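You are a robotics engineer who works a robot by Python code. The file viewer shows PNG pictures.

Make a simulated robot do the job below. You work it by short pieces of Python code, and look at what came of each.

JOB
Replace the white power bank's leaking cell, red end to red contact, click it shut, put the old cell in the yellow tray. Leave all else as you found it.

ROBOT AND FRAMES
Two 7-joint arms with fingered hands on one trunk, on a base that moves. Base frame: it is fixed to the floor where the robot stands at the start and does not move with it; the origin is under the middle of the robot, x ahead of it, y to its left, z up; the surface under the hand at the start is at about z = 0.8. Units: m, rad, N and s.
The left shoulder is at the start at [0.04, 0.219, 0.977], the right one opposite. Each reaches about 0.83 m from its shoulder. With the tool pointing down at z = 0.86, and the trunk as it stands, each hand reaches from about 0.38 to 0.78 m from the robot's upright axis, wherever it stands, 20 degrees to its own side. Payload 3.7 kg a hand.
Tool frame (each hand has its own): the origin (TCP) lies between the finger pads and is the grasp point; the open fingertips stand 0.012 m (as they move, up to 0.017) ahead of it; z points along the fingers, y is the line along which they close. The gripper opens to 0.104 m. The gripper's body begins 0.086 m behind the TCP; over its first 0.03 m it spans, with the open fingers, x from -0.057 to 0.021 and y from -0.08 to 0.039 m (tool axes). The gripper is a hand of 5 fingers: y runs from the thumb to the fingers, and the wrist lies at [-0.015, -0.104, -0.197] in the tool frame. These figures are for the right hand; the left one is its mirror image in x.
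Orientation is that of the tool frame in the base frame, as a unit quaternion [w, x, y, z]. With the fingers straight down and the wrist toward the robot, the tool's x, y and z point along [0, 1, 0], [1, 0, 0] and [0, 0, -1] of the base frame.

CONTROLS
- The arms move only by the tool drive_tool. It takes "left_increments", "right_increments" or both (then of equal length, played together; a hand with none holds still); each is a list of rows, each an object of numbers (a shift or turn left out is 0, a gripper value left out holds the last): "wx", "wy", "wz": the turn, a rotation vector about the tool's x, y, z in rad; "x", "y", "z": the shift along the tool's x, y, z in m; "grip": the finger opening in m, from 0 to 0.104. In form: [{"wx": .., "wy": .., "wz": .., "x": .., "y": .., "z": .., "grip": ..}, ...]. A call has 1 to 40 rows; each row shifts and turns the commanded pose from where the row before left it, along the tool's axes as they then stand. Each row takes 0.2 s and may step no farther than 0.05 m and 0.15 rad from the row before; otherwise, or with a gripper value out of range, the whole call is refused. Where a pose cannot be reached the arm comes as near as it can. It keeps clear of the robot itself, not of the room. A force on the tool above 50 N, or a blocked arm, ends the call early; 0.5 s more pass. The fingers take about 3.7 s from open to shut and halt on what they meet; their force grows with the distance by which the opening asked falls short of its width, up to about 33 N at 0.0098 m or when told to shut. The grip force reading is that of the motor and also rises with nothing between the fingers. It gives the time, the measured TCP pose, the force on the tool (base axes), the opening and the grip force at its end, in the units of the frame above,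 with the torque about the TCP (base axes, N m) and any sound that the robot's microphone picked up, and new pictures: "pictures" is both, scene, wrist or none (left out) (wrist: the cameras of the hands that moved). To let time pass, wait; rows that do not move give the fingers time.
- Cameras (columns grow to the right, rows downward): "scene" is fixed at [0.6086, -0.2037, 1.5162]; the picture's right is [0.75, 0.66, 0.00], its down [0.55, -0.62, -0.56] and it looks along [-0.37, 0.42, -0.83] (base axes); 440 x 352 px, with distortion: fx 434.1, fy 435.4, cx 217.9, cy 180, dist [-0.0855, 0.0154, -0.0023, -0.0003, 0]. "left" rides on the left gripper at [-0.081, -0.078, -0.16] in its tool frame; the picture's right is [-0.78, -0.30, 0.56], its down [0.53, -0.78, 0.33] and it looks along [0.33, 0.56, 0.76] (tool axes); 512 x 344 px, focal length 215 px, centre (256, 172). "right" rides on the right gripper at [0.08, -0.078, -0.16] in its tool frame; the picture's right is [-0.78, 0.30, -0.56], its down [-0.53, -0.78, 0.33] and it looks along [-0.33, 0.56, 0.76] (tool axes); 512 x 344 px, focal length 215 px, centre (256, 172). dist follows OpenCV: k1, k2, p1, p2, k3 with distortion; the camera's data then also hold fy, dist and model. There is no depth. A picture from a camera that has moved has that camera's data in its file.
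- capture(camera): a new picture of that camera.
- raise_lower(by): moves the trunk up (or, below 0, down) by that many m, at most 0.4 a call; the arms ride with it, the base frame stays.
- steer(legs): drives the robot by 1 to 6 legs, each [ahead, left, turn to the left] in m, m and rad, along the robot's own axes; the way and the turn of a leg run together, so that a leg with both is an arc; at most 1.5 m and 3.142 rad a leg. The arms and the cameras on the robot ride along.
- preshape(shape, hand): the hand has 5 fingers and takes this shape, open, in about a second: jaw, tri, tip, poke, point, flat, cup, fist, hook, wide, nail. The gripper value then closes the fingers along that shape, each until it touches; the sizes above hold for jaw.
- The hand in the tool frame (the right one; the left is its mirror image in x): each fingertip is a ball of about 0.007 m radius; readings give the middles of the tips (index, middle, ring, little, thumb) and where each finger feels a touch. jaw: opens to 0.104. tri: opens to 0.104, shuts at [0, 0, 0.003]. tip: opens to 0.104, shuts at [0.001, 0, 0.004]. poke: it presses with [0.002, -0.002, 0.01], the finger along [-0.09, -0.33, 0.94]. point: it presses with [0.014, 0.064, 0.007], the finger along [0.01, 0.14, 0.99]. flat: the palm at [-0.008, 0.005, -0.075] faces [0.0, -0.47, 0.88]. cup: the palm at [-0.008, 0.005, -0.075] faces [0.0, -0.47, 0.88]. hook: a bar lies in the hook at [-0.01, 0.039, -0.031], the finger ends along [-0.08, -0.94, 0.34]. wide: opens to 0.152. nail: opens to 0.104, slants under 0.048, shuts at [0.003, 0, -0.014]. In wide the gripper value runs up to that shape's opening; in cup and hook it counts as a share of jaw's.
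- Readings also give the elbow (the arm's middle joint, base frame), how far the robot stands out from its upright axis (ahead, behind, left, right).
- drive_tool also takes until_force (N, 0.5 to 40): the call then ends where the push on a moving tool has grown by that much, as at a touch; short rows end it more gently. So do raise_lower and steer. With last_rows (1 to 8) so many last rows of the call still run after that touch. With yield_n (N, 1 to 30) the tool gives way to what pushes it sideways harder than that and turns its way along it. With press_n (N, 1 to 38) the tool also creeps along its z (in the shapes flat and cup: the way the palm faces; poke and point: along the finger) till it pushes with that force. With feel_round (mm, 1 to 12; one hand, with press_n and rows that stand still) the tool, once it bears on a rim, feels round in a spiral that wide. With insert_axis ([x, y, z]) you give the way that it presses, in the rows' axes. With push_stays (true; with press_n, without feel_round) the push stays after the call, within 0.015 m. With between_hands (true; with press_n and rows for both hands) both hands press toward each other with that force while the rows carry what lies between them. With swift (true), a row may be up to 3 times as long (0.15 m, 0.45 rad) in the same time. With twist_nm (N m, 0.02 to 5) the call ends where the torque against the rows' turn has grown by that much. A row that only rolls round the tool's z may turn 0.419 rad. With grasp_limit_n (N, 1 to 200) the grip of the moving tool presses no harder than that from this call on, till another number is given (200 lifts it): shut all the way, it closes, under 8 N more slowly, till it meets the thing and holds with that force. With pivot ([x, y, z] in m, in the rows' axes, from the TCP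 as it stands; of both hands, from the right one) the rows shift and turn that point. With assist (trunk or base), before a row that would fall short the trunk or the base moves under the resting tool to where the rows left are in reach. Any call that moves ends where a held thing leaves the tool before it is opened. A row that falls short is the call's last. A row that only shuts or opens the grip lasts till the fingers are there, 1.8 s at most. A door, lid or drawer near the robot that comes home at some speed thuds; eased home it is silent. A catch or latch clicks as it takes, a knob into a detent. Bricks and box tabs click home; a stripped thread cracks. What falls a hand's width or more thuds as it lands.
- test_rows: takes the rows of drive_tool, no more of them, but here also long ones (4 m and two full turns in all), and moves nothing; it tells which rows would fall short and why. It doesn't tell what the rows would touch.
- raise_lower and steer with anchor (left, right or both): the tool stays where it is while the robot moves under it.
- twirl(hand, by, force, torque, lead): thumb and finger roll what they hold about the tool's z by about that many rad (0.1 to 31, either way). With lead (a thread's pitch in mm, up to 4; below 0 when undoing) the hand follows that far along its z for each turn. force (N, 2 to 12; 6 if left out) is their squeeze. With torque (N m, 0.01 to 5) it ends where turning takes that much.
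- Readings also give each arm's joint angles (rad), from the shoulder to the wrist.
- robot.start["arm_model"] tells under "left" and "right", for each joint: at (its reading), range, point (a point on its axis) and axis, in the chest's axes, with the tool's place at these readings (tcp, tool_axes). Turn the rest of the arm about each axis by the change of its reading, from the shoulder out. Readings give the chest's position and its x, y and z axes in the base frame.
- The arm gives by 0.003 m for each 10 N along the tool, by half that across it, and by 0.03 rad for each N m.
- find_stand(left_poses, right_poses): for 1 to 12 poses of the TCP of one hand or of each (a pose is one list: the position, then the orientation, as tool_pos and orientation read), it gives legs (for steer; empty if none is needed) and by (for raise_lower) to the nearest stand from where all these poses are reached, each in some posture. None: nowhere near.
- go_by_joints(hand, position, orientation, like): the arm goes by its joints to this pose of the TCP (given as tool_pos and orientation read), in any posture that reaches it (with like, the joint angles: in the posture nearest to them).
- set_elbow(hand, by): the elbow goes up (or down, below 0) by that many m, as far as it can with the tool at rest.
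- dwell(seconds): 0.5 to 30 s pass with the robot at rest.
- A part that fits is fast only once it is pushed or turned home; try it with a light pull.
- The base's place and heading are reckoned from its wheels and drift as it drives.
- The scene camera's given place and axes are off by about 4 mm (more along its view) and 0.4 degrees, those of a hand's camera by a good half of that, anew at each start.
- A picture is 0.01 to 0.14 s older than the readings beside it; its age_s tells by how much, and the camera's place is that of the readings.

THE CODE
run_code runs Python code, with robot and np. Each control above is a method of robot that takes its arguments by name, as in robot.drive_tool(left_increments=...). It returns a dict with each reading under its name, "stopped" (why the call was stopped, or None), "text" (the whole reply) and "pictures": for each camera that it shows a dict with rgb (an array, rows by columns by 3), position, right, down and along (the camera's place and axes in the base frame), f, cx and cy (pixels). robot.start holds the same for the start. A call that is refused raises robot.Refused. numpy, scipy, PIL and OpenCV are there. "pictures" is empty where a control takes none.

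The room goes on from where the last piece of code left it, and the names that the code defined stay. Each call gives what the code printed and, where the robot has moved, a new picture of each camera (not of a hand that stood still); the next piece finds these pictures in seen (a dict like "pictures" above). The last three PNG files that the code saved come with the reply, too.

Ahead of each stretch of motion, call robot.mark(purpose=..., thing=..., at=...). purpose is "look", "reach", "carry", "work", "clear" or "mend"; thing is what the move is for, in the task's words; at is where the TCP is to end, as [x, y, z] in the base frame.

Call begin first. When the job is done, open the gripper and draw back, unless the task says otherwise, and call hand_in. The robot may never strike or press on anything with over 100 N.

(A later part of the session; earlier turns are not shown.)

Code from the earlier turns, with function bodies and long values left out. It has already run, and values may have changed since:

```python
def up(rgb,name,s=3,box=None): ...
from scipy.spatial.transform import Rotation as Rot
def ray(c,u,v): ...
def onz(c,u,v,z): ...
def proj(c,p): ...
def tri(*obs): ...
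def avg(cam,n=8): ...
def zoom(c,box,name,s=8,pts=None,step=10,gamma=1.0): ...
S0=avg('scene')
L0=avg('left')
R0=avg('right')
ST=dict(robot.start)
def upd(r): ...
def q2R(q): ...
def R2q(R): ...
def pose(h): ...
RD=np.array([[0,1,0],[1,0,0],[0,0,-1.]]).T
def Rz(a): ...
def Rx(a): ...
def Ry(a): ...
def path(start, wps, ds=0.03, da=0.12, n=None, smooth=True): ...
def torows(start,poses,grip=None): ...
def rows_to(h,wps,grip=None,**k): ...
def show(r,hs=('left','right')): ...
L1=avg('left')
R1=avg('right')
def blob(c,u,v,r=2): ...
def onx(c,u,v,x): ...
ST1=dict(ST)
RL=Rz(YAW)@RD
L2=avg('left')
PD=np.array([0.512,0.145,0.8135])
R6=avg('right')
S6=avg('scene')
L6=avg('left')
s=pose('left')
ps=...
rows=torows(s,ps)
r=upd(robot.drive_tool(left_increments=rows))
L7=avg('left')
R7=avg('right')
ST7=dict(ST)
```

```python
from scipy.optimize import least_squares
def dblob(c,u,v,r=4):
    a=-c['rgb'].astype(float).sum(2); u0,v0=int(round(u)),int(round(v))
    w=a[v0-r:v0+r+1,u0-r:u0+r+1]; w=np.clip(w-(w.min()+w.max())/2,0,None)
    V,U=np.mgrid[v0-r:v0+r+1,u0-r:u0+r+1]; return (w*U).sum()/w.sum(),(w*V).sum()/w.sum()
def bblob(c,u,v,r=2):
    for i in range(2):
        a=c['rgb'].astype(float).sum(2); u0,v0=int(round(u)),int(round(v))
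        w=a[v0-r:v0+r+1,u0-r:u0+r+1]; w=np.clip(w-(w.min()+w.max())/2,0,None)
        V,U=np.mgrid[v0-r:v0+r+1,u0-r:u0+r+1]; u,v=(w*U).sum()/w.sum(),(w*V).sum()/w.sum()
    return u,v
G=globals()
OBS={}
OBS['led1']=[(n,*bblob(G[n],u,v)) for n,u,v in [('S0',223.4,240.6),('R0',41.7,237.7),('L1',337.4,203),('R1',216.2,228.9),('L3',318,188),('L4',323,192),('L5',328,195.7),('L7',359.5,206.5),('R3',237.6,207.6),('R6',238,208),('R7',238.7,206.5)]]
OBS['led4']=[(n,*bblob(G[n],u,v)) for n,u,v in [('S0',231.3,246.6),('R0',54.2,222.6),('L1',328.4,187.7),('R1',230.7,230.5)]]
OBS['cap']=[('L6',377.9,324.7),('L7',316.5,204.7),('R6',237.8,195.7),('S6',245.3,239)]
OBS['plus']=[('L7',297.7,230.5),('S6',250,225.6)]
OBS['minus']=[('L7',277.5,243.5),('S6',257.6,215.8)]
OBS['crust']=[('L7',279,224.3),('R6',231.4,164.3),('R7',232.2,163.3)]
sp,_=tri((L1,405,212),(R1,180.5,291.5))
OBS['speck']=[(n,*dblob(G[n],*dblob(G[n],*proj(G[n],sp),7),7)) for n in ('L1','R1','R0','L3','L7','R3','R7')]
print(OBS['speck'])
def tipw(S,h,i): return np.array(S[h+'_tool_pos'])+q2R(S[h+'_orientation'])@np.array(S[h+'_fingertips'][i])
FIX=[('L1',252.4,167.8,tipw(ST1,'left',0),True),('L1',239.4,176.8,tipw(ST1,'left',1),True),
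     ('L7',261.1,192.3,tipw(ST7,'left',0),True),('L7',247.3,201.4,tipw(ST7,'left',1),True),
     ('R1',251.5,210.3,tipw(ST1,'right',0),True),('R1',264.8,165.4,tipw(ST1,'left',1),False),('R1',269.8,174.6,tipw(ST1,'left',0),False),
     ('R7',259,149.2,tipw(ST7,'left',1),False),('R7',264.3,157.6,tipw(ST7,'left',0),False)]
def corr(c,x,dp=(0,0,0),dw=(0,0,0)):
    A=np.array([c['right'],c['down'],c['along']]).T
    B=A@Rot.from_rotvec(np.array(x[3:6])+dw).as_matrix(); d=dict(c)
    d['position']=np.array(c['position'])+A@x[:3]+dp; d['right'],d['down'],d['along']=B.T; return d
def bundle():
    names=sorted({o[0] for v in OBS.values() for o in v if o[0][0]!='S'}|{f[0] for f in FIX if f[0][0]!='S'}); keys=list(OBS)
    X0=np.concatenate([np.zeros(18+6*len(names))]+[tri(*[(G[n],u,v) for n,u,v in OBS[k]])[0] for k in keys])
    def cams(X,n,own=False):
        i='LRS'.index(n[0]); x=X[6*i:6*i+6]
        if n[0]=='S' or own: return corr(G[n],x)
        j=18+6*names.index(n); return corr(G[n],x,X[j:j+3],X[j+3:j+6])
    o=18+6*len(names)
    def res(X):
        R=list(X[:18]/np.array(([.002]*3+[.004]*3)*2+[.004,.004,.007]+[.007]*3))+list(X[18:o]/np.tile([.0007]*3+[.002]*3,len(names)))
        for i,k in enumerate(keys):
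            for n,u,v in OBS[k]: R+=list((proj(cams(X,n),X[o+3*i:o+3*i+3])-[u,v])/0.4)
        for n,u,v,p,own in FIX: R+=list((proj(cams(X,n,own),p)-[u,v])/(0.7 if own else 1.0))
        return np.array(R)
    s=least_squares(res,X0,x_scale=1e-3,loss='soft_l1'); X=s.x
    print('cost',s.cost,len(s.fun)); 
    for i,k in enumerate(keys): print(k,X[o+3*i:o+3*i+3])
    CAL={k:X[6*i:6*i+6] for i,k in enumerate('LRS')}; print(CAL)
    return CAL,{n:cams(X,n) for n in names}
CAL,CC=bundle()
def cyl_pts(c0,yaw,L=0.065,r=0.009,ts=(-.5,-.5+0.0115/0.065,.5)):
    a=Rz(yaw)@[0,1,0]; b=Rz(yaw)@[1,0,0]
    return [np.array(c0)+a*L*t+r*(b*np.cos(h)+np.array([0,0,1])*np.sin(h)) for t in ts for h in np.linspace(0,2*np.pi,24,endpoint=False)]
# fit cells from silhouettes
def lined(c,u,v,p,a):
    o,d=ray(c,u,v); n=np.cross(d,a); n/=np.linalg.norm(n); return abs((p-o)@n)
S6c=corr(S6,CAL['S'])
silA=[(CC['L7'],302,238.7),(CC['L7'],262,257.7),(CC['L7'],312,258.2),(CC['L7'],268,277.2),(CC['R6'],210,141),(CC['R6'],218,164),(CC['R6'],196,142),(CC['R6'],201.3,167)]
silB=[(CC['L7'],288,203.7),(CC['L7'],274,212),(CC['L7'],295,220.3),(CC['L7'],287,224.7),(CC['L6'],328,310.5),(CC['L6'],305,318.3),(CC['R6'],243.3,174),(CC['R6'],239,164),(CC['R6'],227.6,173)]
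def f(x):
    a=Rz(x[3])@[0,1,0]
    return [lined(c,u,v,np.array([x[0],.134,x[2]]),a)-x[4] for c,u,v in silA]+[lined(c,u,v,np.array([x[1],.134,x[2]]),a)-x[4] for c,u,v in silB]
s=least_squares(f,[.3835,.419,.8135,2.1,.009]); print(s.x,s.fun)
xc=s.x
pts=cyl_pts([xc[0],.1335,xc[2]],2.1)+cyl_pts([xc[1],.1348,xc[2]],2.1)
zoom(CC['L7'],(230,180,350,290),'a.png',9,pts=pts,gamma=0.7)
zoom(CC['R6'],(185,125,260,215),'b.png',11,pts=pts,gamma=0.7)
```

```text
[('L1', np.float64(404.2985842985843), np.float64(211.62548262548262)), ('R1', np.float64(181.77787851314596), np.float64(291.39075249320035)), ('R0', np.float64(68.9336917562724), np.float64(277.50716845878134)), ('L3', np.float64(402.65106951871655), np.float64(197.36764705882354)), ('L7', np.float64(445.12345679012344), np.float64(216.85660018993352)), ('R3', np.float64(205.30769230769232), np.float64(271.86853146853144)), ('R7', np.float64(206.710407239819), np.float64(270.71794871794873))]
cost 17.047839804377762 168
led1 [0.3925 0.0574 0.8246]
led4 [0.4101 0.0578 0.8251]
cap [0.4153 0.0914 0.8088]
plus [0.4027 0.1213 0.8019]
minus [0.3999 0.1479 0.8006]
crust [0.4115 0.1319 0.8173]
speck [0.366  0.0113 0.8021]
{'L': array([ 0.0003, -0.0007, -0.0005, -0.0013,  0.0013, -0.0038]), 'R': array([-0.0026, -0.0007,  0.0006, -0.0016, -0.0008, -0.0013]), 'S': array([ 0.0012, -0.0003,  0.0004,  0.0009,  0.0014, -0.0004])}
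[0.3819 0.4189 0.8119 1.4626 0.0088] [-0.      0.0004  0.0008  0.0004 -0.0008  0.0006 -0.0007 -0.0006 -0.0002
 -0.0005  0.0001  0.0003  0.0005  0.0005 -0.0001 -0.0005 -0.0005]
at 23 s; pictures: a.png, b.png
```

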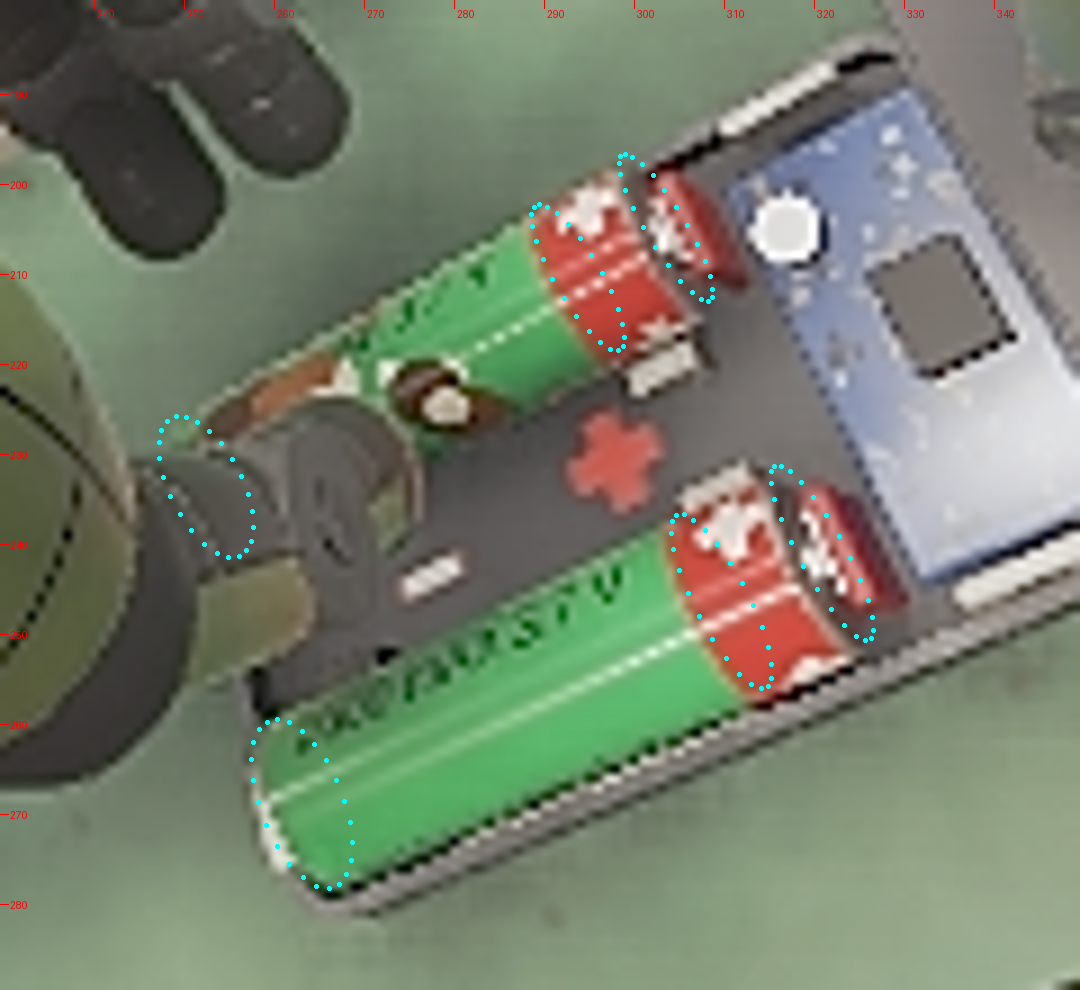

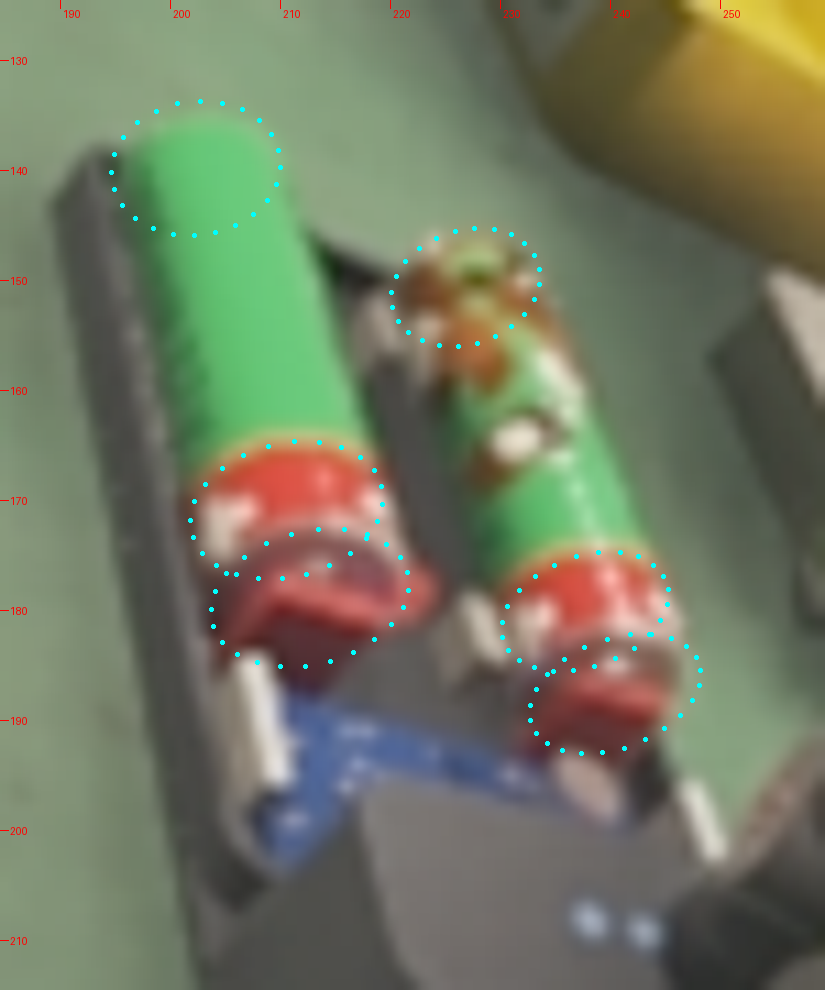

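```python
RC=Rz(2.0)@RD@Rx(-5)
PC=np.array([0.4188,0.1355,0.8168])
robot.mark(purpose='reach',thing="leaking cell",at=PC.tolist())
r=upd(robot.drive_tool(left_increments=rows_to('left',[(PC+[0,0,0.018],RC),(PC,RC)],ds=0.005,da=0.04,smooth=False),until_force=4)); show(r)
L8=avg('left',4);R8=avg('right',4);ST8=dict(ST)
if not r['stopped']:
    r=upd(robot.drive_tool(left_increments=[{'grip':0.0},{'z':0}],grasp_limit_n=20)); show(r)
L9=avg('left');R9=avg('right');ST9=dict(ST)
zoom(L9,(220,160,370,280),'a.png',8,gamma=0.6)
zoom(R9,(180,100,300,220),'b.png',8,gamma=0.6)
```

```text
t 24.6 stopped None
left_tool_pos: [0.4182, 0.1349, 0.8172]
left_orientation: [0.031, 0.696, 0.717, 0.031]
left_wrist_force: [-0.1, 0.0, -0.3]
left_moment: [-0.01, 0.02, -0.01]
left_gripper_width: 0.0227
left_grasp_force: 0.1
left_shape: tri
left_fingertips: [[-0.0091, 0.0179, 0.0042], [0.0091, 0.0181, 0.0042], [0.0247, -0.0068, -0.055], [0.0369, -0.0086, -0.0626], [0.0, -0.019, 0.0031]]
left_joint angles: [1.525, 0.819, -1.401, 2.365, 0.908, -1.662, 1.499]
left_elbow: [0.271, 0.4389, 0.9688]
right_tool_pos: [0.405, 0.0506, 0.8286]
right_orientation: [0.051, 0.183, 0.951, 0.243]
right_wrist_force: [-1.2, -4.9, 17.7]
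right_still pressing with: 18
right_moment: [0.13, -0.02, 0.01]
right_gripper_width: 0.0002
right_grasp_force: 0.1
right_shape: poke
right_fingertips: [[0.0027, 0.0039, 0.0035], [-0.0094, -0.0041, -0.047], [-0.0252, -0.0067, -0.055], [-0.0362, -0.009, -0.0627], [0.0066, -0.0033, -0.0413]]
right_touch: [[0.0029, 0.004, 0.0082], -, -, -, -]
right_joint angles: [1.204, 0.688, -1.241, 2.164, -2.082, 0.688, -2.803]
right_elbow: [0.2814, -0.4085, 0.8882]
left joints allow a turn about the tool's z of: [4.363, -1.92]
trunk travel left (down, up): [-0.214, 0.257]
t 26.3 stopped None
left_tool_pos: [0.4185, 0.1354, 0.8176]
left_orientation: [0.033, 0.695, 0.718, 0.032]
left_wrist_force: [0.4, 0.1, 1.8]
left_mean force: [0.8, -0.01, 0.57]
left_moment: [0.03, -0.07, 0.01]
left_gripper_width: 0.0104
left_grasp_force: 19.7
left_shape: tri
left_fingertips: [[-0.0079, 0.0109, 0.0045], [0.0092, 0.0122, 0.004], [0.0255, -0.0078, -0.0622], [0.0357, -0.0085, -0.0673], [0.0002, -0.0161, 0.0031]]
left_touch: [[-0.0073, 0.0073, 0.0051], [0.007, 0.0073, 0.0078], -, -, [0.0001, -0.0103, 0.004]]
left_joint angles: [1.525, 0.819, -1.401, 2.365, 0.906, -1.662, 1.499]
left_elbow: [0.271, 0.4389, 0.9688]
right_tool_pos: [0.405, 0.0508, 0.8284]
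right_orientation: [0.051, 0.183, 0.951, 0.243]
right_wrist_force: [-1.4, -4.3, 18.0]
right_mean force: [-1.82, -4.82, 18.1]
right_still pressing with: 18
right_moment: [0.14, -0.02, 0.01]
right_gripper_width: 0.0002
right_grasp_force: 0.0
right_shape: poke
right_fingertips: [[0.0021, 0.0033, 0.0046], [-0.0094, -0.0041, -0.047], [-0.0252, -0.0067, -0.055], [-0.0362, -0.009, -0.0627], [0.0066, -0.0033, -0.0413]]
right_touch: [[0.003, 0.0039, 0.0093], -, -, -, -]
right_joint angles: [1.204, 0.688, -1.243, 2.164, -2.082, 0.688, -2.803]
right_elbow: [0.2814, -0.4085, 0.8882]
left joints allow a turn about the tool's z of: [4.363, -1.92]
trunk travel left (down, up): [-0.214, 0.257]
at 26 s; pictures: scene, left, a.png, b.png
```

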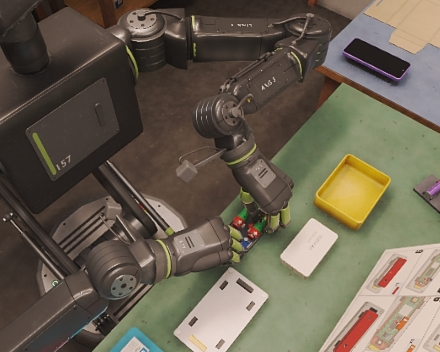

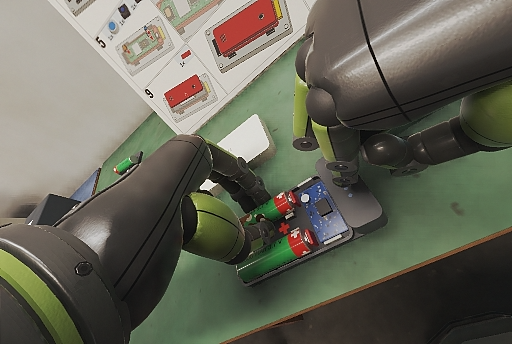

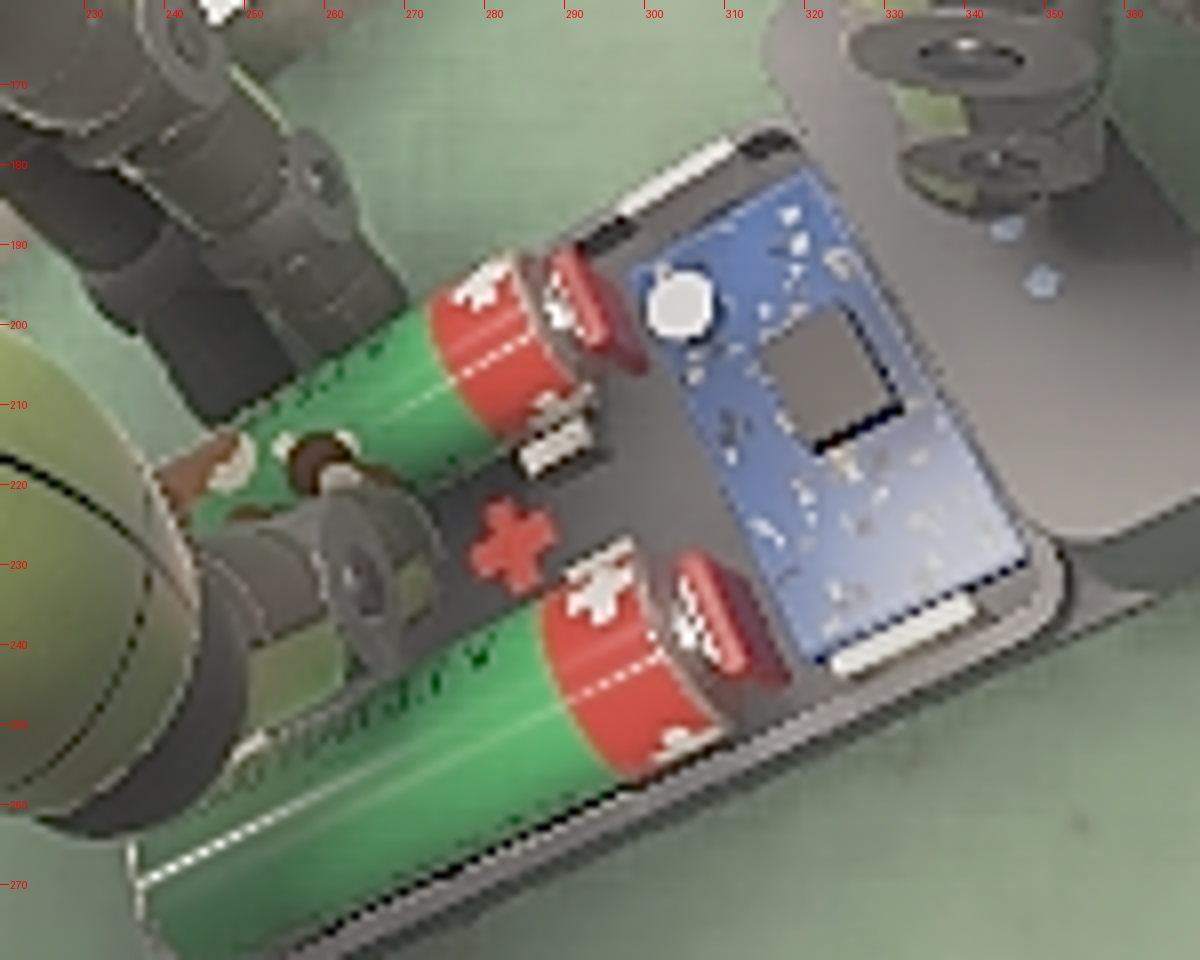

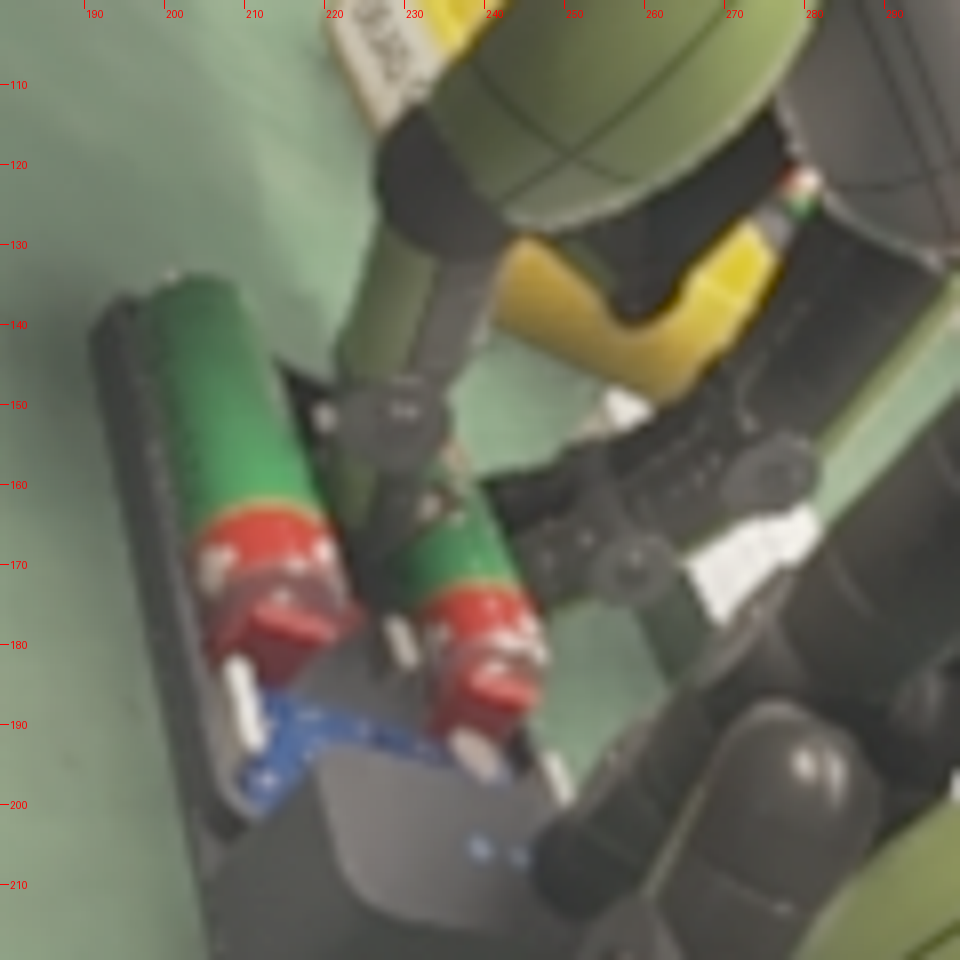

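```python
def wrows(h,d,n,**kw):
    v=pose(h)[1].T@np.array(d,float)/n
    return [dict(x=float(v[0]),y=float(v[1]),z=float(v[2]),**kw) for i in range(n)]
robot.mark(purpose='work',thing="leaking cell (pull it out)",at=[0.4188,0.1355,0.835])
r=upd(robot.drive_tool(left_increments=wrows('left',[0,0,0.014],7),until_force=16)); show(r)
L10=avg('left',4);R10=avg('right',4);ST10=dict(ST)
zoom(L10,(220,160,370,280),'a.png',8,gamma=0.6)
zoom(R10,(180,100,300,240),'b.png',8,gamma=0.6)
```

```text
t 28.0 stopped None
left_tool_pos: [0.4187, 0.135, 0.8315]
left_orientation: [0.031, 0.695, 0.717, 0.032]
left_wrist_force: [0.5, 0.0, 0.4]
left_moment: [0.0, -0.03, -0.01]
left_gripper_width: 0.0102
left_grasp_force: 20.0
left_shape: tri
left_fingertips: [[-0.0079, 0.0109, 0.0045], [0.0094, 0.0115, 0.004], [0.0254, -0.0058, -0.0646], [0.037, -0.0056, -0.0711], [0.0002, -0.0161, 0.0031]]
left_touch: [[-0.0074, 0.0071, 0.0048], [0.0091, 0.0071, 0.0051], -, -, [-0.0002, -0.0101, 0.0035]]
left_joint angles: [1.553, 0.813, -1.374, 2.358, 0.953, -1.679, 1.487]
left_elbow: [0.2712, 0.4351, 0.9764]
right_tool_pos: [0.4051, 0.051, 0.8285]
right_orientation: [0.051, 0.183, 0.951, 0.243]
right_wrist_force: [-1.7, -4.8, 18.8]
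right_still pressing with: 18
right_moment: [0.11, -0.01, 0.02]
right_gripper_width: 0.0002
right_grasp_force: 0.1
right_shape: poke
right_fingertips: [[0.0021, 0.0033, 0.0046], [-0.0094, -0.0041, -0.047], [-0.0252, -0.0067, -0.055], [-0.0362, -0.009, -0.0627], [0.0066, -0.0033, -0.0413]]
right_touch: [[0.0021, 0.0046, 0.009], -, -, -, -]
right_joint angles: [1.204, 0.686, -1.243, 2.164, -2.082, 0.688, -2.803]
right_elbow: [0.2843, -0.4047, 0.8907]
left joints allow a turn about the tool's z of: [4.363, -1.571]
trunk travel left (down, up): [-0.214, 0.257]
heard: pop
at 28 s; pictures: scene, left, a.png, b.png
```

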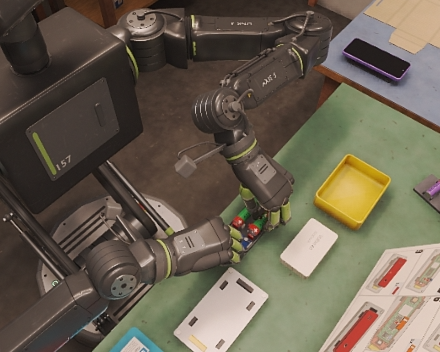

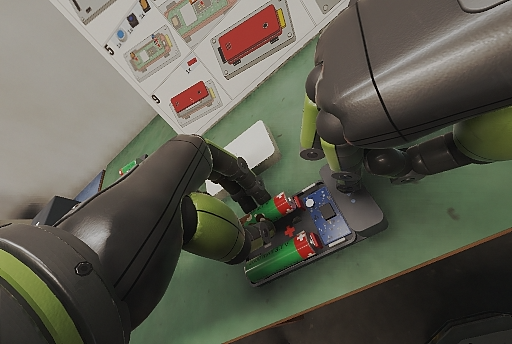

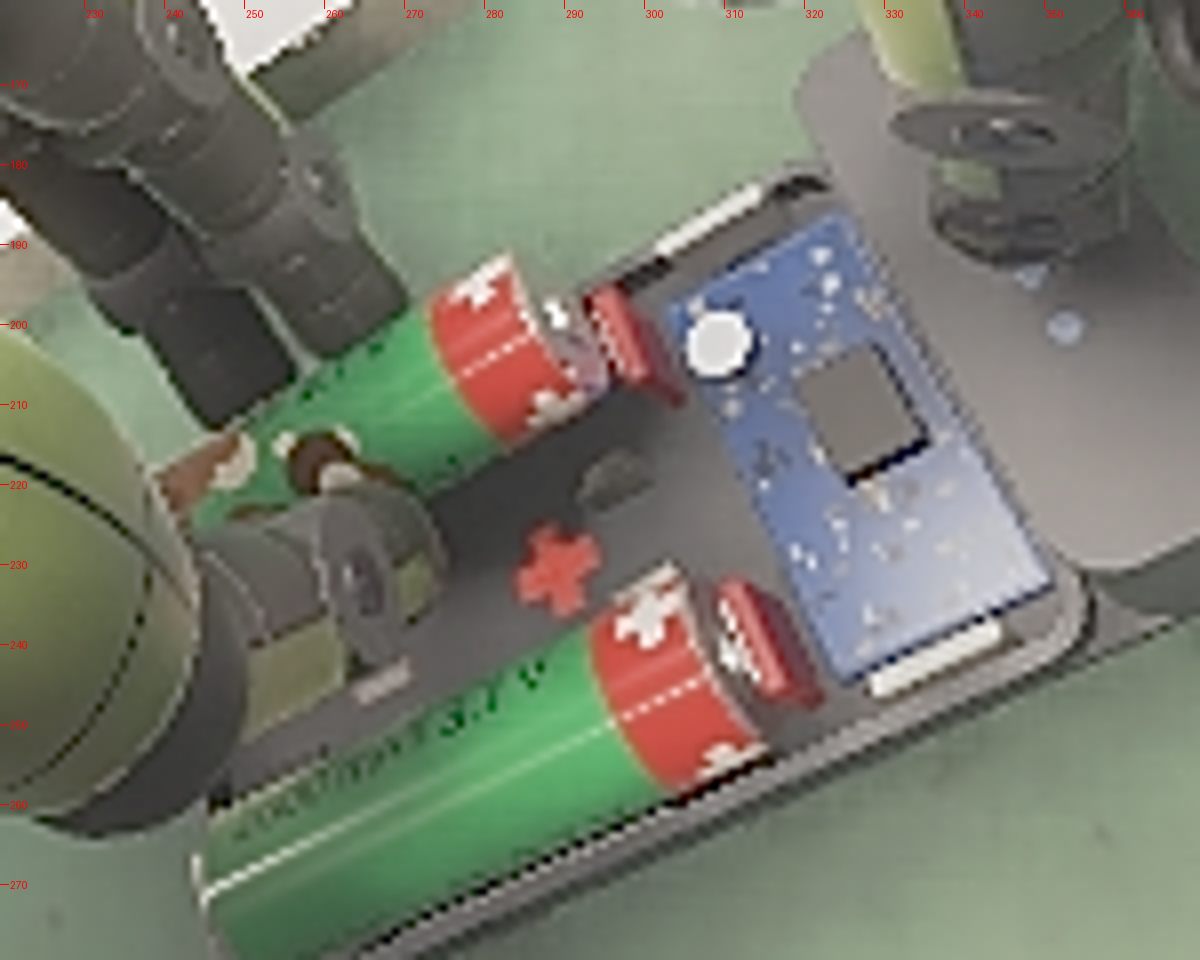

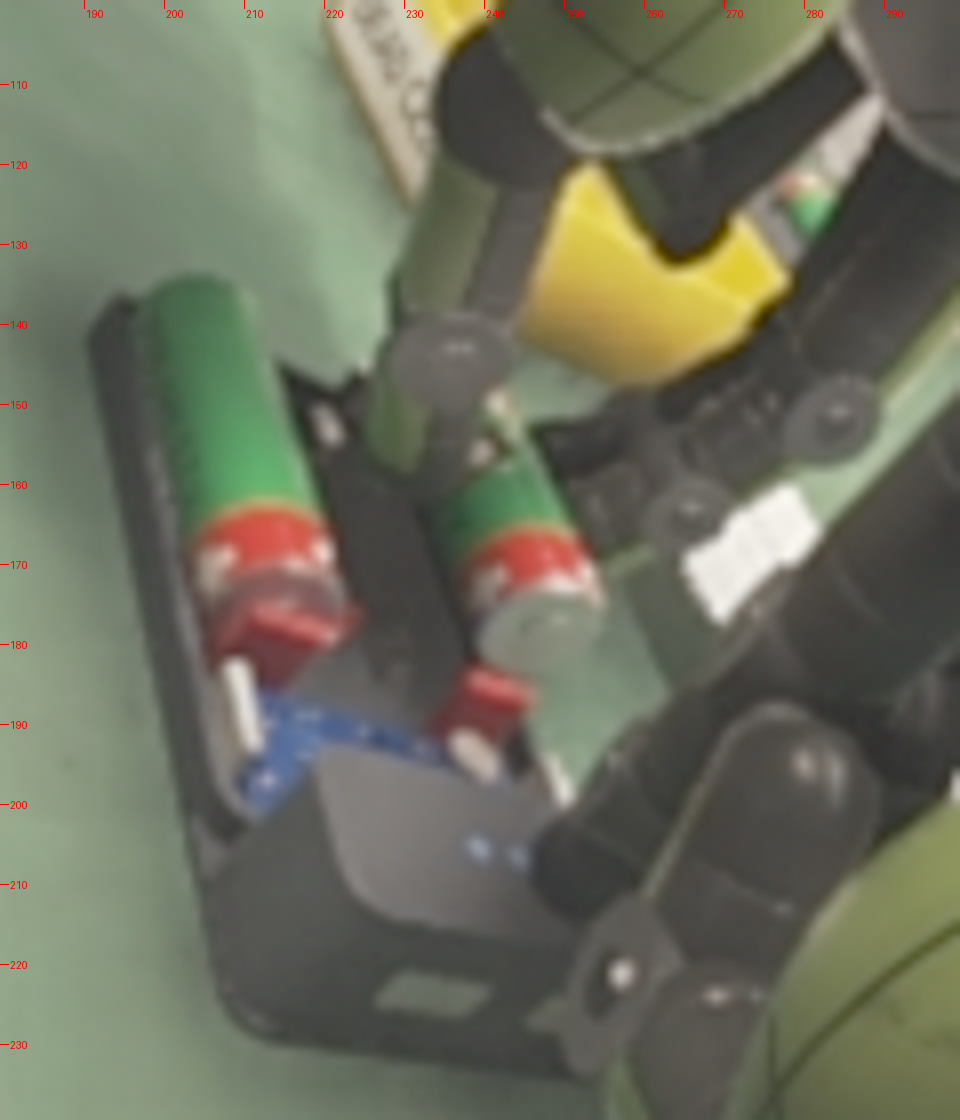

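```python
PT=np.array([0.504,0.302,0.8165])
robot.mark(purpose='carry',thing="old cell (to the yellow tray)",at=PT.tolist())
r=upd(robot.drive_tool(left_increments=rows_to('left',[([0.421,0.14,0.858],RC),([0.435,0.168,0.875],RC),([0.493,0.28,0.875],RL),([0.504,0.302,0.855],RL),(PT+[0,0,0.01],RL)],ds=0.028)))
print(r['stopped'],r['left_tool_pos'])
r=upd(robot.drive_tool(left_increments=wrows('left',[0,0,-0.014],6),until_force=2.5)); show(r,('left',))
L11=avg('left');R11=avg('right');S11=avg('scene');ST11=dict(ST)
zoom(L11,(150,60,370,300),'a.png',5,gamma=0.7)
zoom(R11,(180,120,280,240),'b.png',9,gamma=0.6)
zoom(S11,(225,190,290,260),'c.png',16,gamma=0.8)
```

```text
None [0.5047, 0.3034, 0.828]
t 32.2 stopped stopped in row 6 (left hand): the force on the tool changed by as much as was asked; the commanded pose now lies on the row's line, as far along as the tool got
left_tool_pos: [0.5045, 0.3015, 0.8203]
left_orientation: [0.001, 0.695, 0.719, 0.002]
left_wrist_force: [0.6, -0.3, 1.1]
left_moment: [-0.02, -0.02, 0.0]
left_gripper_width: 0.0102
left_grasp_force: 20.5
left_shape: tri
left_fingertips: [[-0.0096, 0.0111, 0.0036], [0.0094, 0.0115, 0.004], [0.0254, -0.0058, -0.0646], [0.037, -0.0056, -0.0711], [0.0002, -0.0161, 0.0031]]
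left_touch: [[-0.009, 0.0065, 0.0042], [0.0094, 0.0076, 0.0048], -, -, [0.0004, -0.0115, 0.0036]]
left_joint angles: [1.468, 1.168, -1.311, 1.958, 1.117, -1.297, 0.848]
left_elbow: [0.1795, 0.504, 0.9664]
left joints allow a turn about the tool's z of: [3.316, -2.618]
trunk travel left (down, up): [-0.213, 0.258]
stopped in row 6 (left hand): the force on the tool changed by as much as was asked; the commanded pose now lies on the row's line, as far along as the tool got
at 32 s; pictures: scene, left, a.png, b.png, c.png
```

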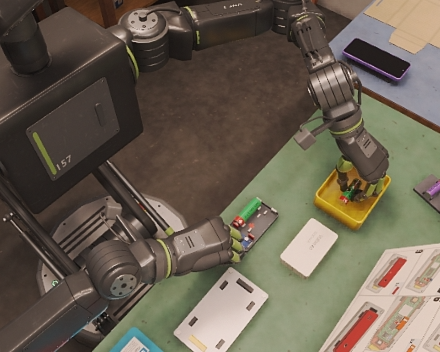

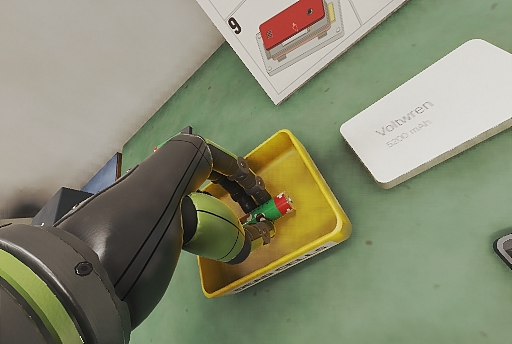

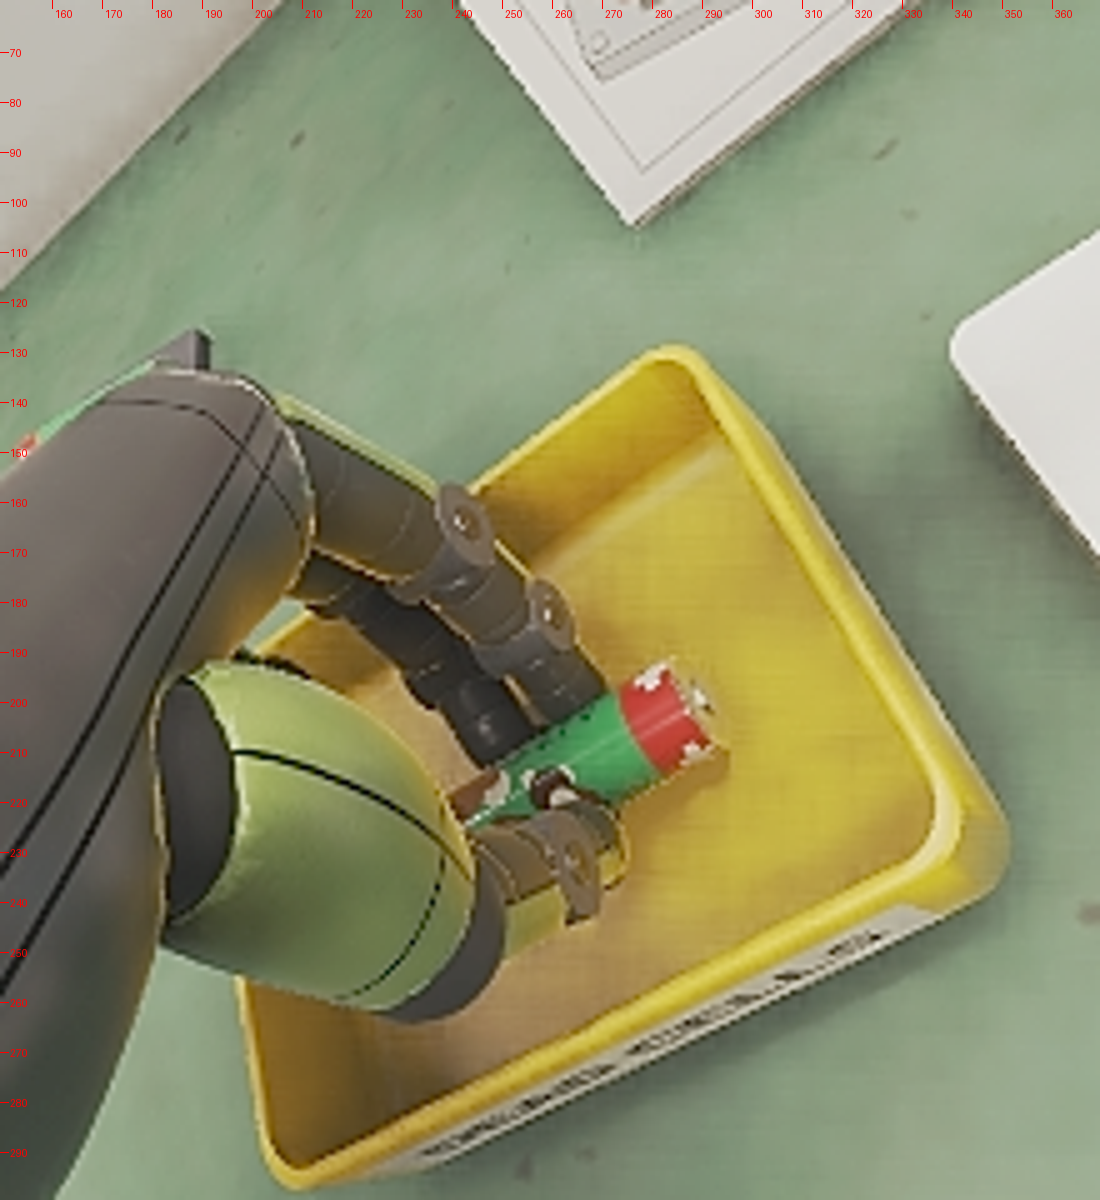

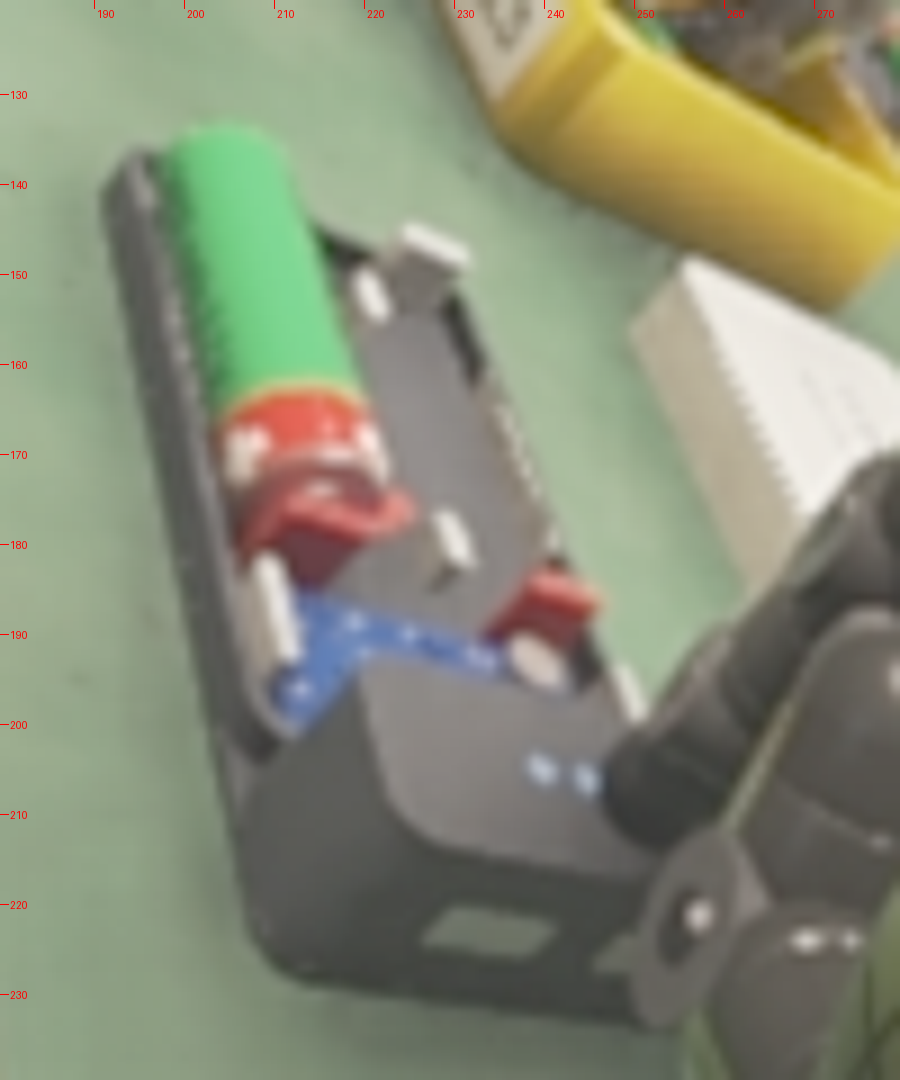

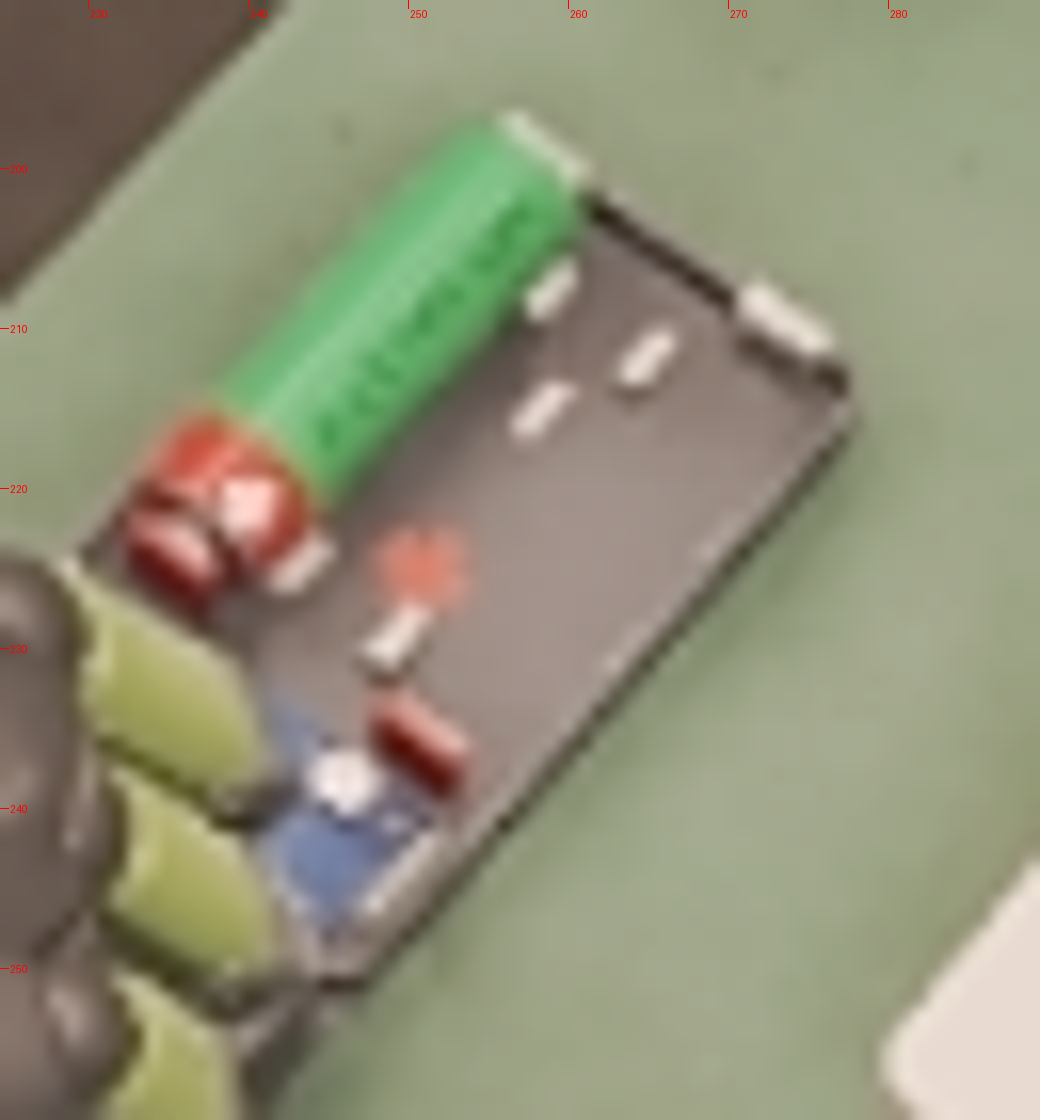

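```python
cL=lambda c:corr(c,CAL['L']); cR=lambda c:corr(c,CAL['R']); cS=lambda c:corr(c,CAL['S'])
e,err=tri((cL(L2),120.5,152.3),(cL(L0),235.7,112.2),(cR(R6),285,135)); print('green neg end',e,err)
print('green pos end',onz(cL(L0),213,125,e[2]),onz(cL(L2),104.5,162,e[2]))
e2,err=tri((cL(L2),115.7,175.3),(cL(L0),236.4,134.8),(cS(S0),427,195)); print('purple neg end',e2,err, onz(cL(L2),103,181.7,e2[2]))
def cellfit(obs,x0):
    pass
pe=(onz(cL(L0),213,125,e[2])); d=pe-e; yw=np.degrees(np.arctan2(-d[0],d[1])); print('len',np.linalg.norm(d),'yaw',yw)
CN=(e+pe)/2
pts=cyl_pts(CN,yw+180)
zoom(cL(L0),(195,95,255,155),'a.png',14,pts=pts)
zoom(cL(L2),(85,135,145,200),'b.png',14,pts=pts)
zoom(cL(L7),(105,135,165,195),'c.png',14,pts=pts)
RN=Rz(yw)@RD
RI=Rz(-178)@RD
wp=[([0.504,0.302,0.87],RL),(CN+[0,0,0.05],RN),(CN+[0,0,0.007],RN),(CN+[0,0,0.06],RN),([0.56,0.27,0.88],Rz(-95)@RD),([0.43,0.17,0.87],RI),([0.418,0.137,0.85],RI),([0.418,0.137,0.819],RI)]
print(robot.test_rows(left_increments=torows(pose('left'),[(np.array(a),b) for a,b in wp]))['text'])
```

```text
green neg end [0.6735 0.3871 0.8152] [np.float64(0.0007337313707346963), np.float64(0.002279929084109605), np.float64(0.001993155334709227)]
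green pos end [0.6929 0.4474 0.8152] [0.6922 0.4544 0.8152]
purple neg end [0.624  0.401  0.8125] [np.float64(0.0009704359672626504), np.float64(0.002353000672900836), np.float64(0.003198068129607758)] [0.6396 0.454  0.8125]
len 0.06338135619262118 yaw -17.84233980421386
every row is in reach
left fingertips at the last pose, as now bent (base frame): [[0.407, 0.146, 0.814], [0.408, 0.128, 0.814], [0.425, 0.112, 0.883], [0.426, 0.1, 0.889], [0.435, 0.138, 0.815]]
at 32 s; pictures: scene, a.png, b.png, c.png
```

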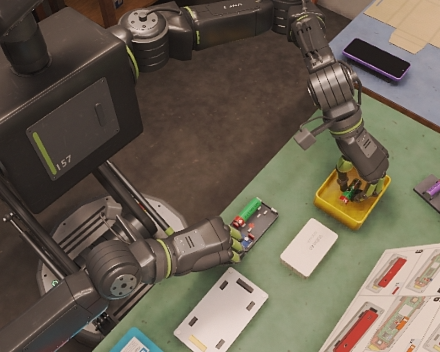

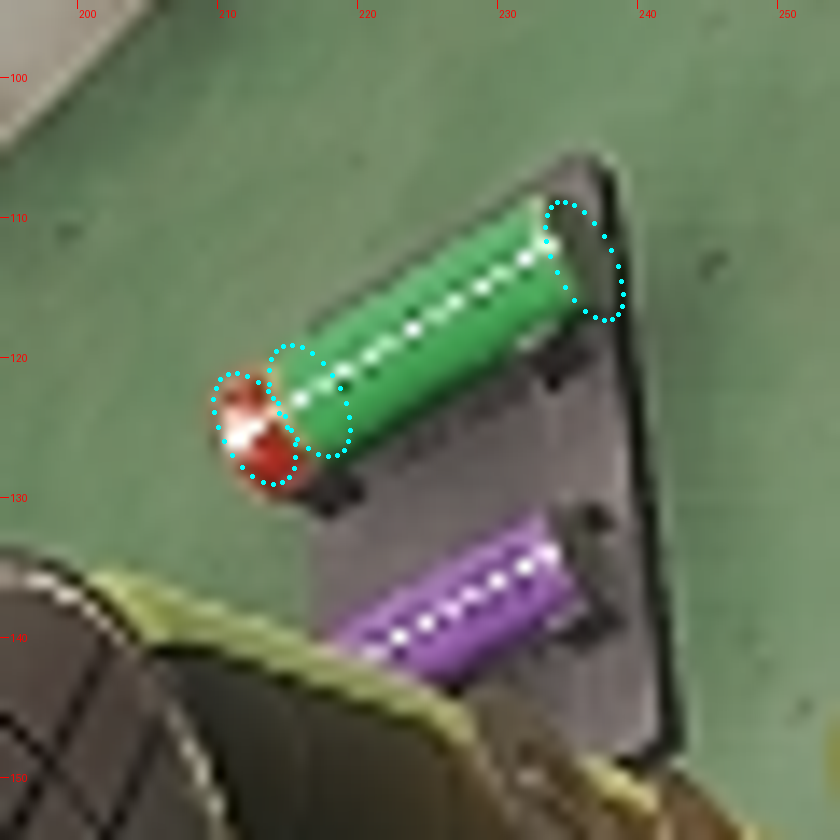

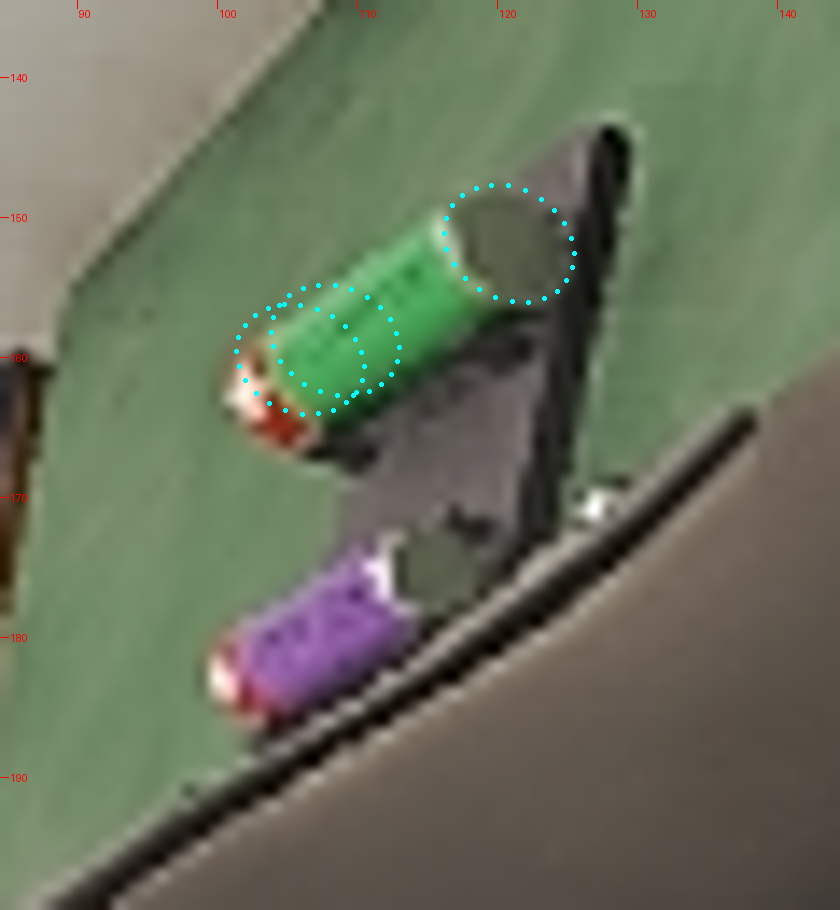

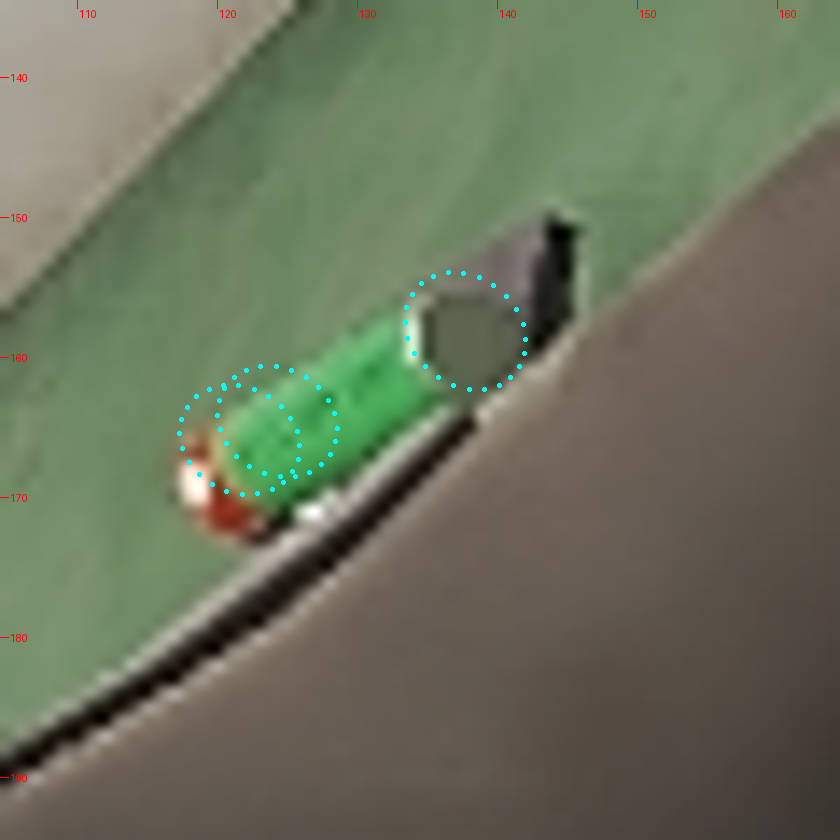

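```python
robot.mark(purpose='clear',thing="old cell",at=[0.505,0.303,0.86])
r=upd(robot.drive_tool(left_increments=[{'grip':0.03}]))
CN=np.array([0.684,0.42,0.813]); RN=Rz(-16.5)@RD
robot.mark(purpose='reach',thing="new cell",at=(CN+[0,0,0.007]).tolist())
r=upd(robot.drive_tool(left_increments=rows_to('left',[([0.505,0.303,0.852],RL),([0.53,0.319,0.872],Rz(-1)@RD),([0.665,0.408,0.868],RN),(CN+[0,0,0.037],RN)],ds=0.028))); show(r,('left',))
L12=avg('left');S12=avg('scene');R12=avg('right');ST12=dict(ST)
zoom(cL(L12),(220,170,340,290),'a.png',9,gamma=0.7,pts=cyl_pts(CN,-16.5+180))
zoom(S12,(305,145,440,235),'b.png',8)
```

```text
t 37.1 stopped None
left_tool_pos: [0.6853, 0.4188, 0.8477]
left_orientation: [0.0, 0.8, 0.6, -0.003]
left_wrist_force: [0.4, 0.3, -0.5]
left_moment: [-0.01, -0.03, 0.01]
left_gripper_width: 0.0299
left_grasp_force: 0.0
left_shape: tri
left_fingertips: [[-0.0094, 0.0216, 0.0041], [0.01, 0.0222, 0.0041], [0.0254, -0.0074, -0.0545], [0.0372, -0.0088, -0.0615], [0.0003, -0.0224, 0.0026]]
left_joint angles: [1.618, 0.592, -1.178, 0.4, 1.511, -1.208, -0.532]
left_elbow: [0.3116, 0.3816, 0.9959]
left joints allow a turn about the tool's z of: [0.0, -1.396]
trunk travel left (down, up): [-0.213, 0.258]
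at 37 s; pictures: scene, left, a.png, b.png
```

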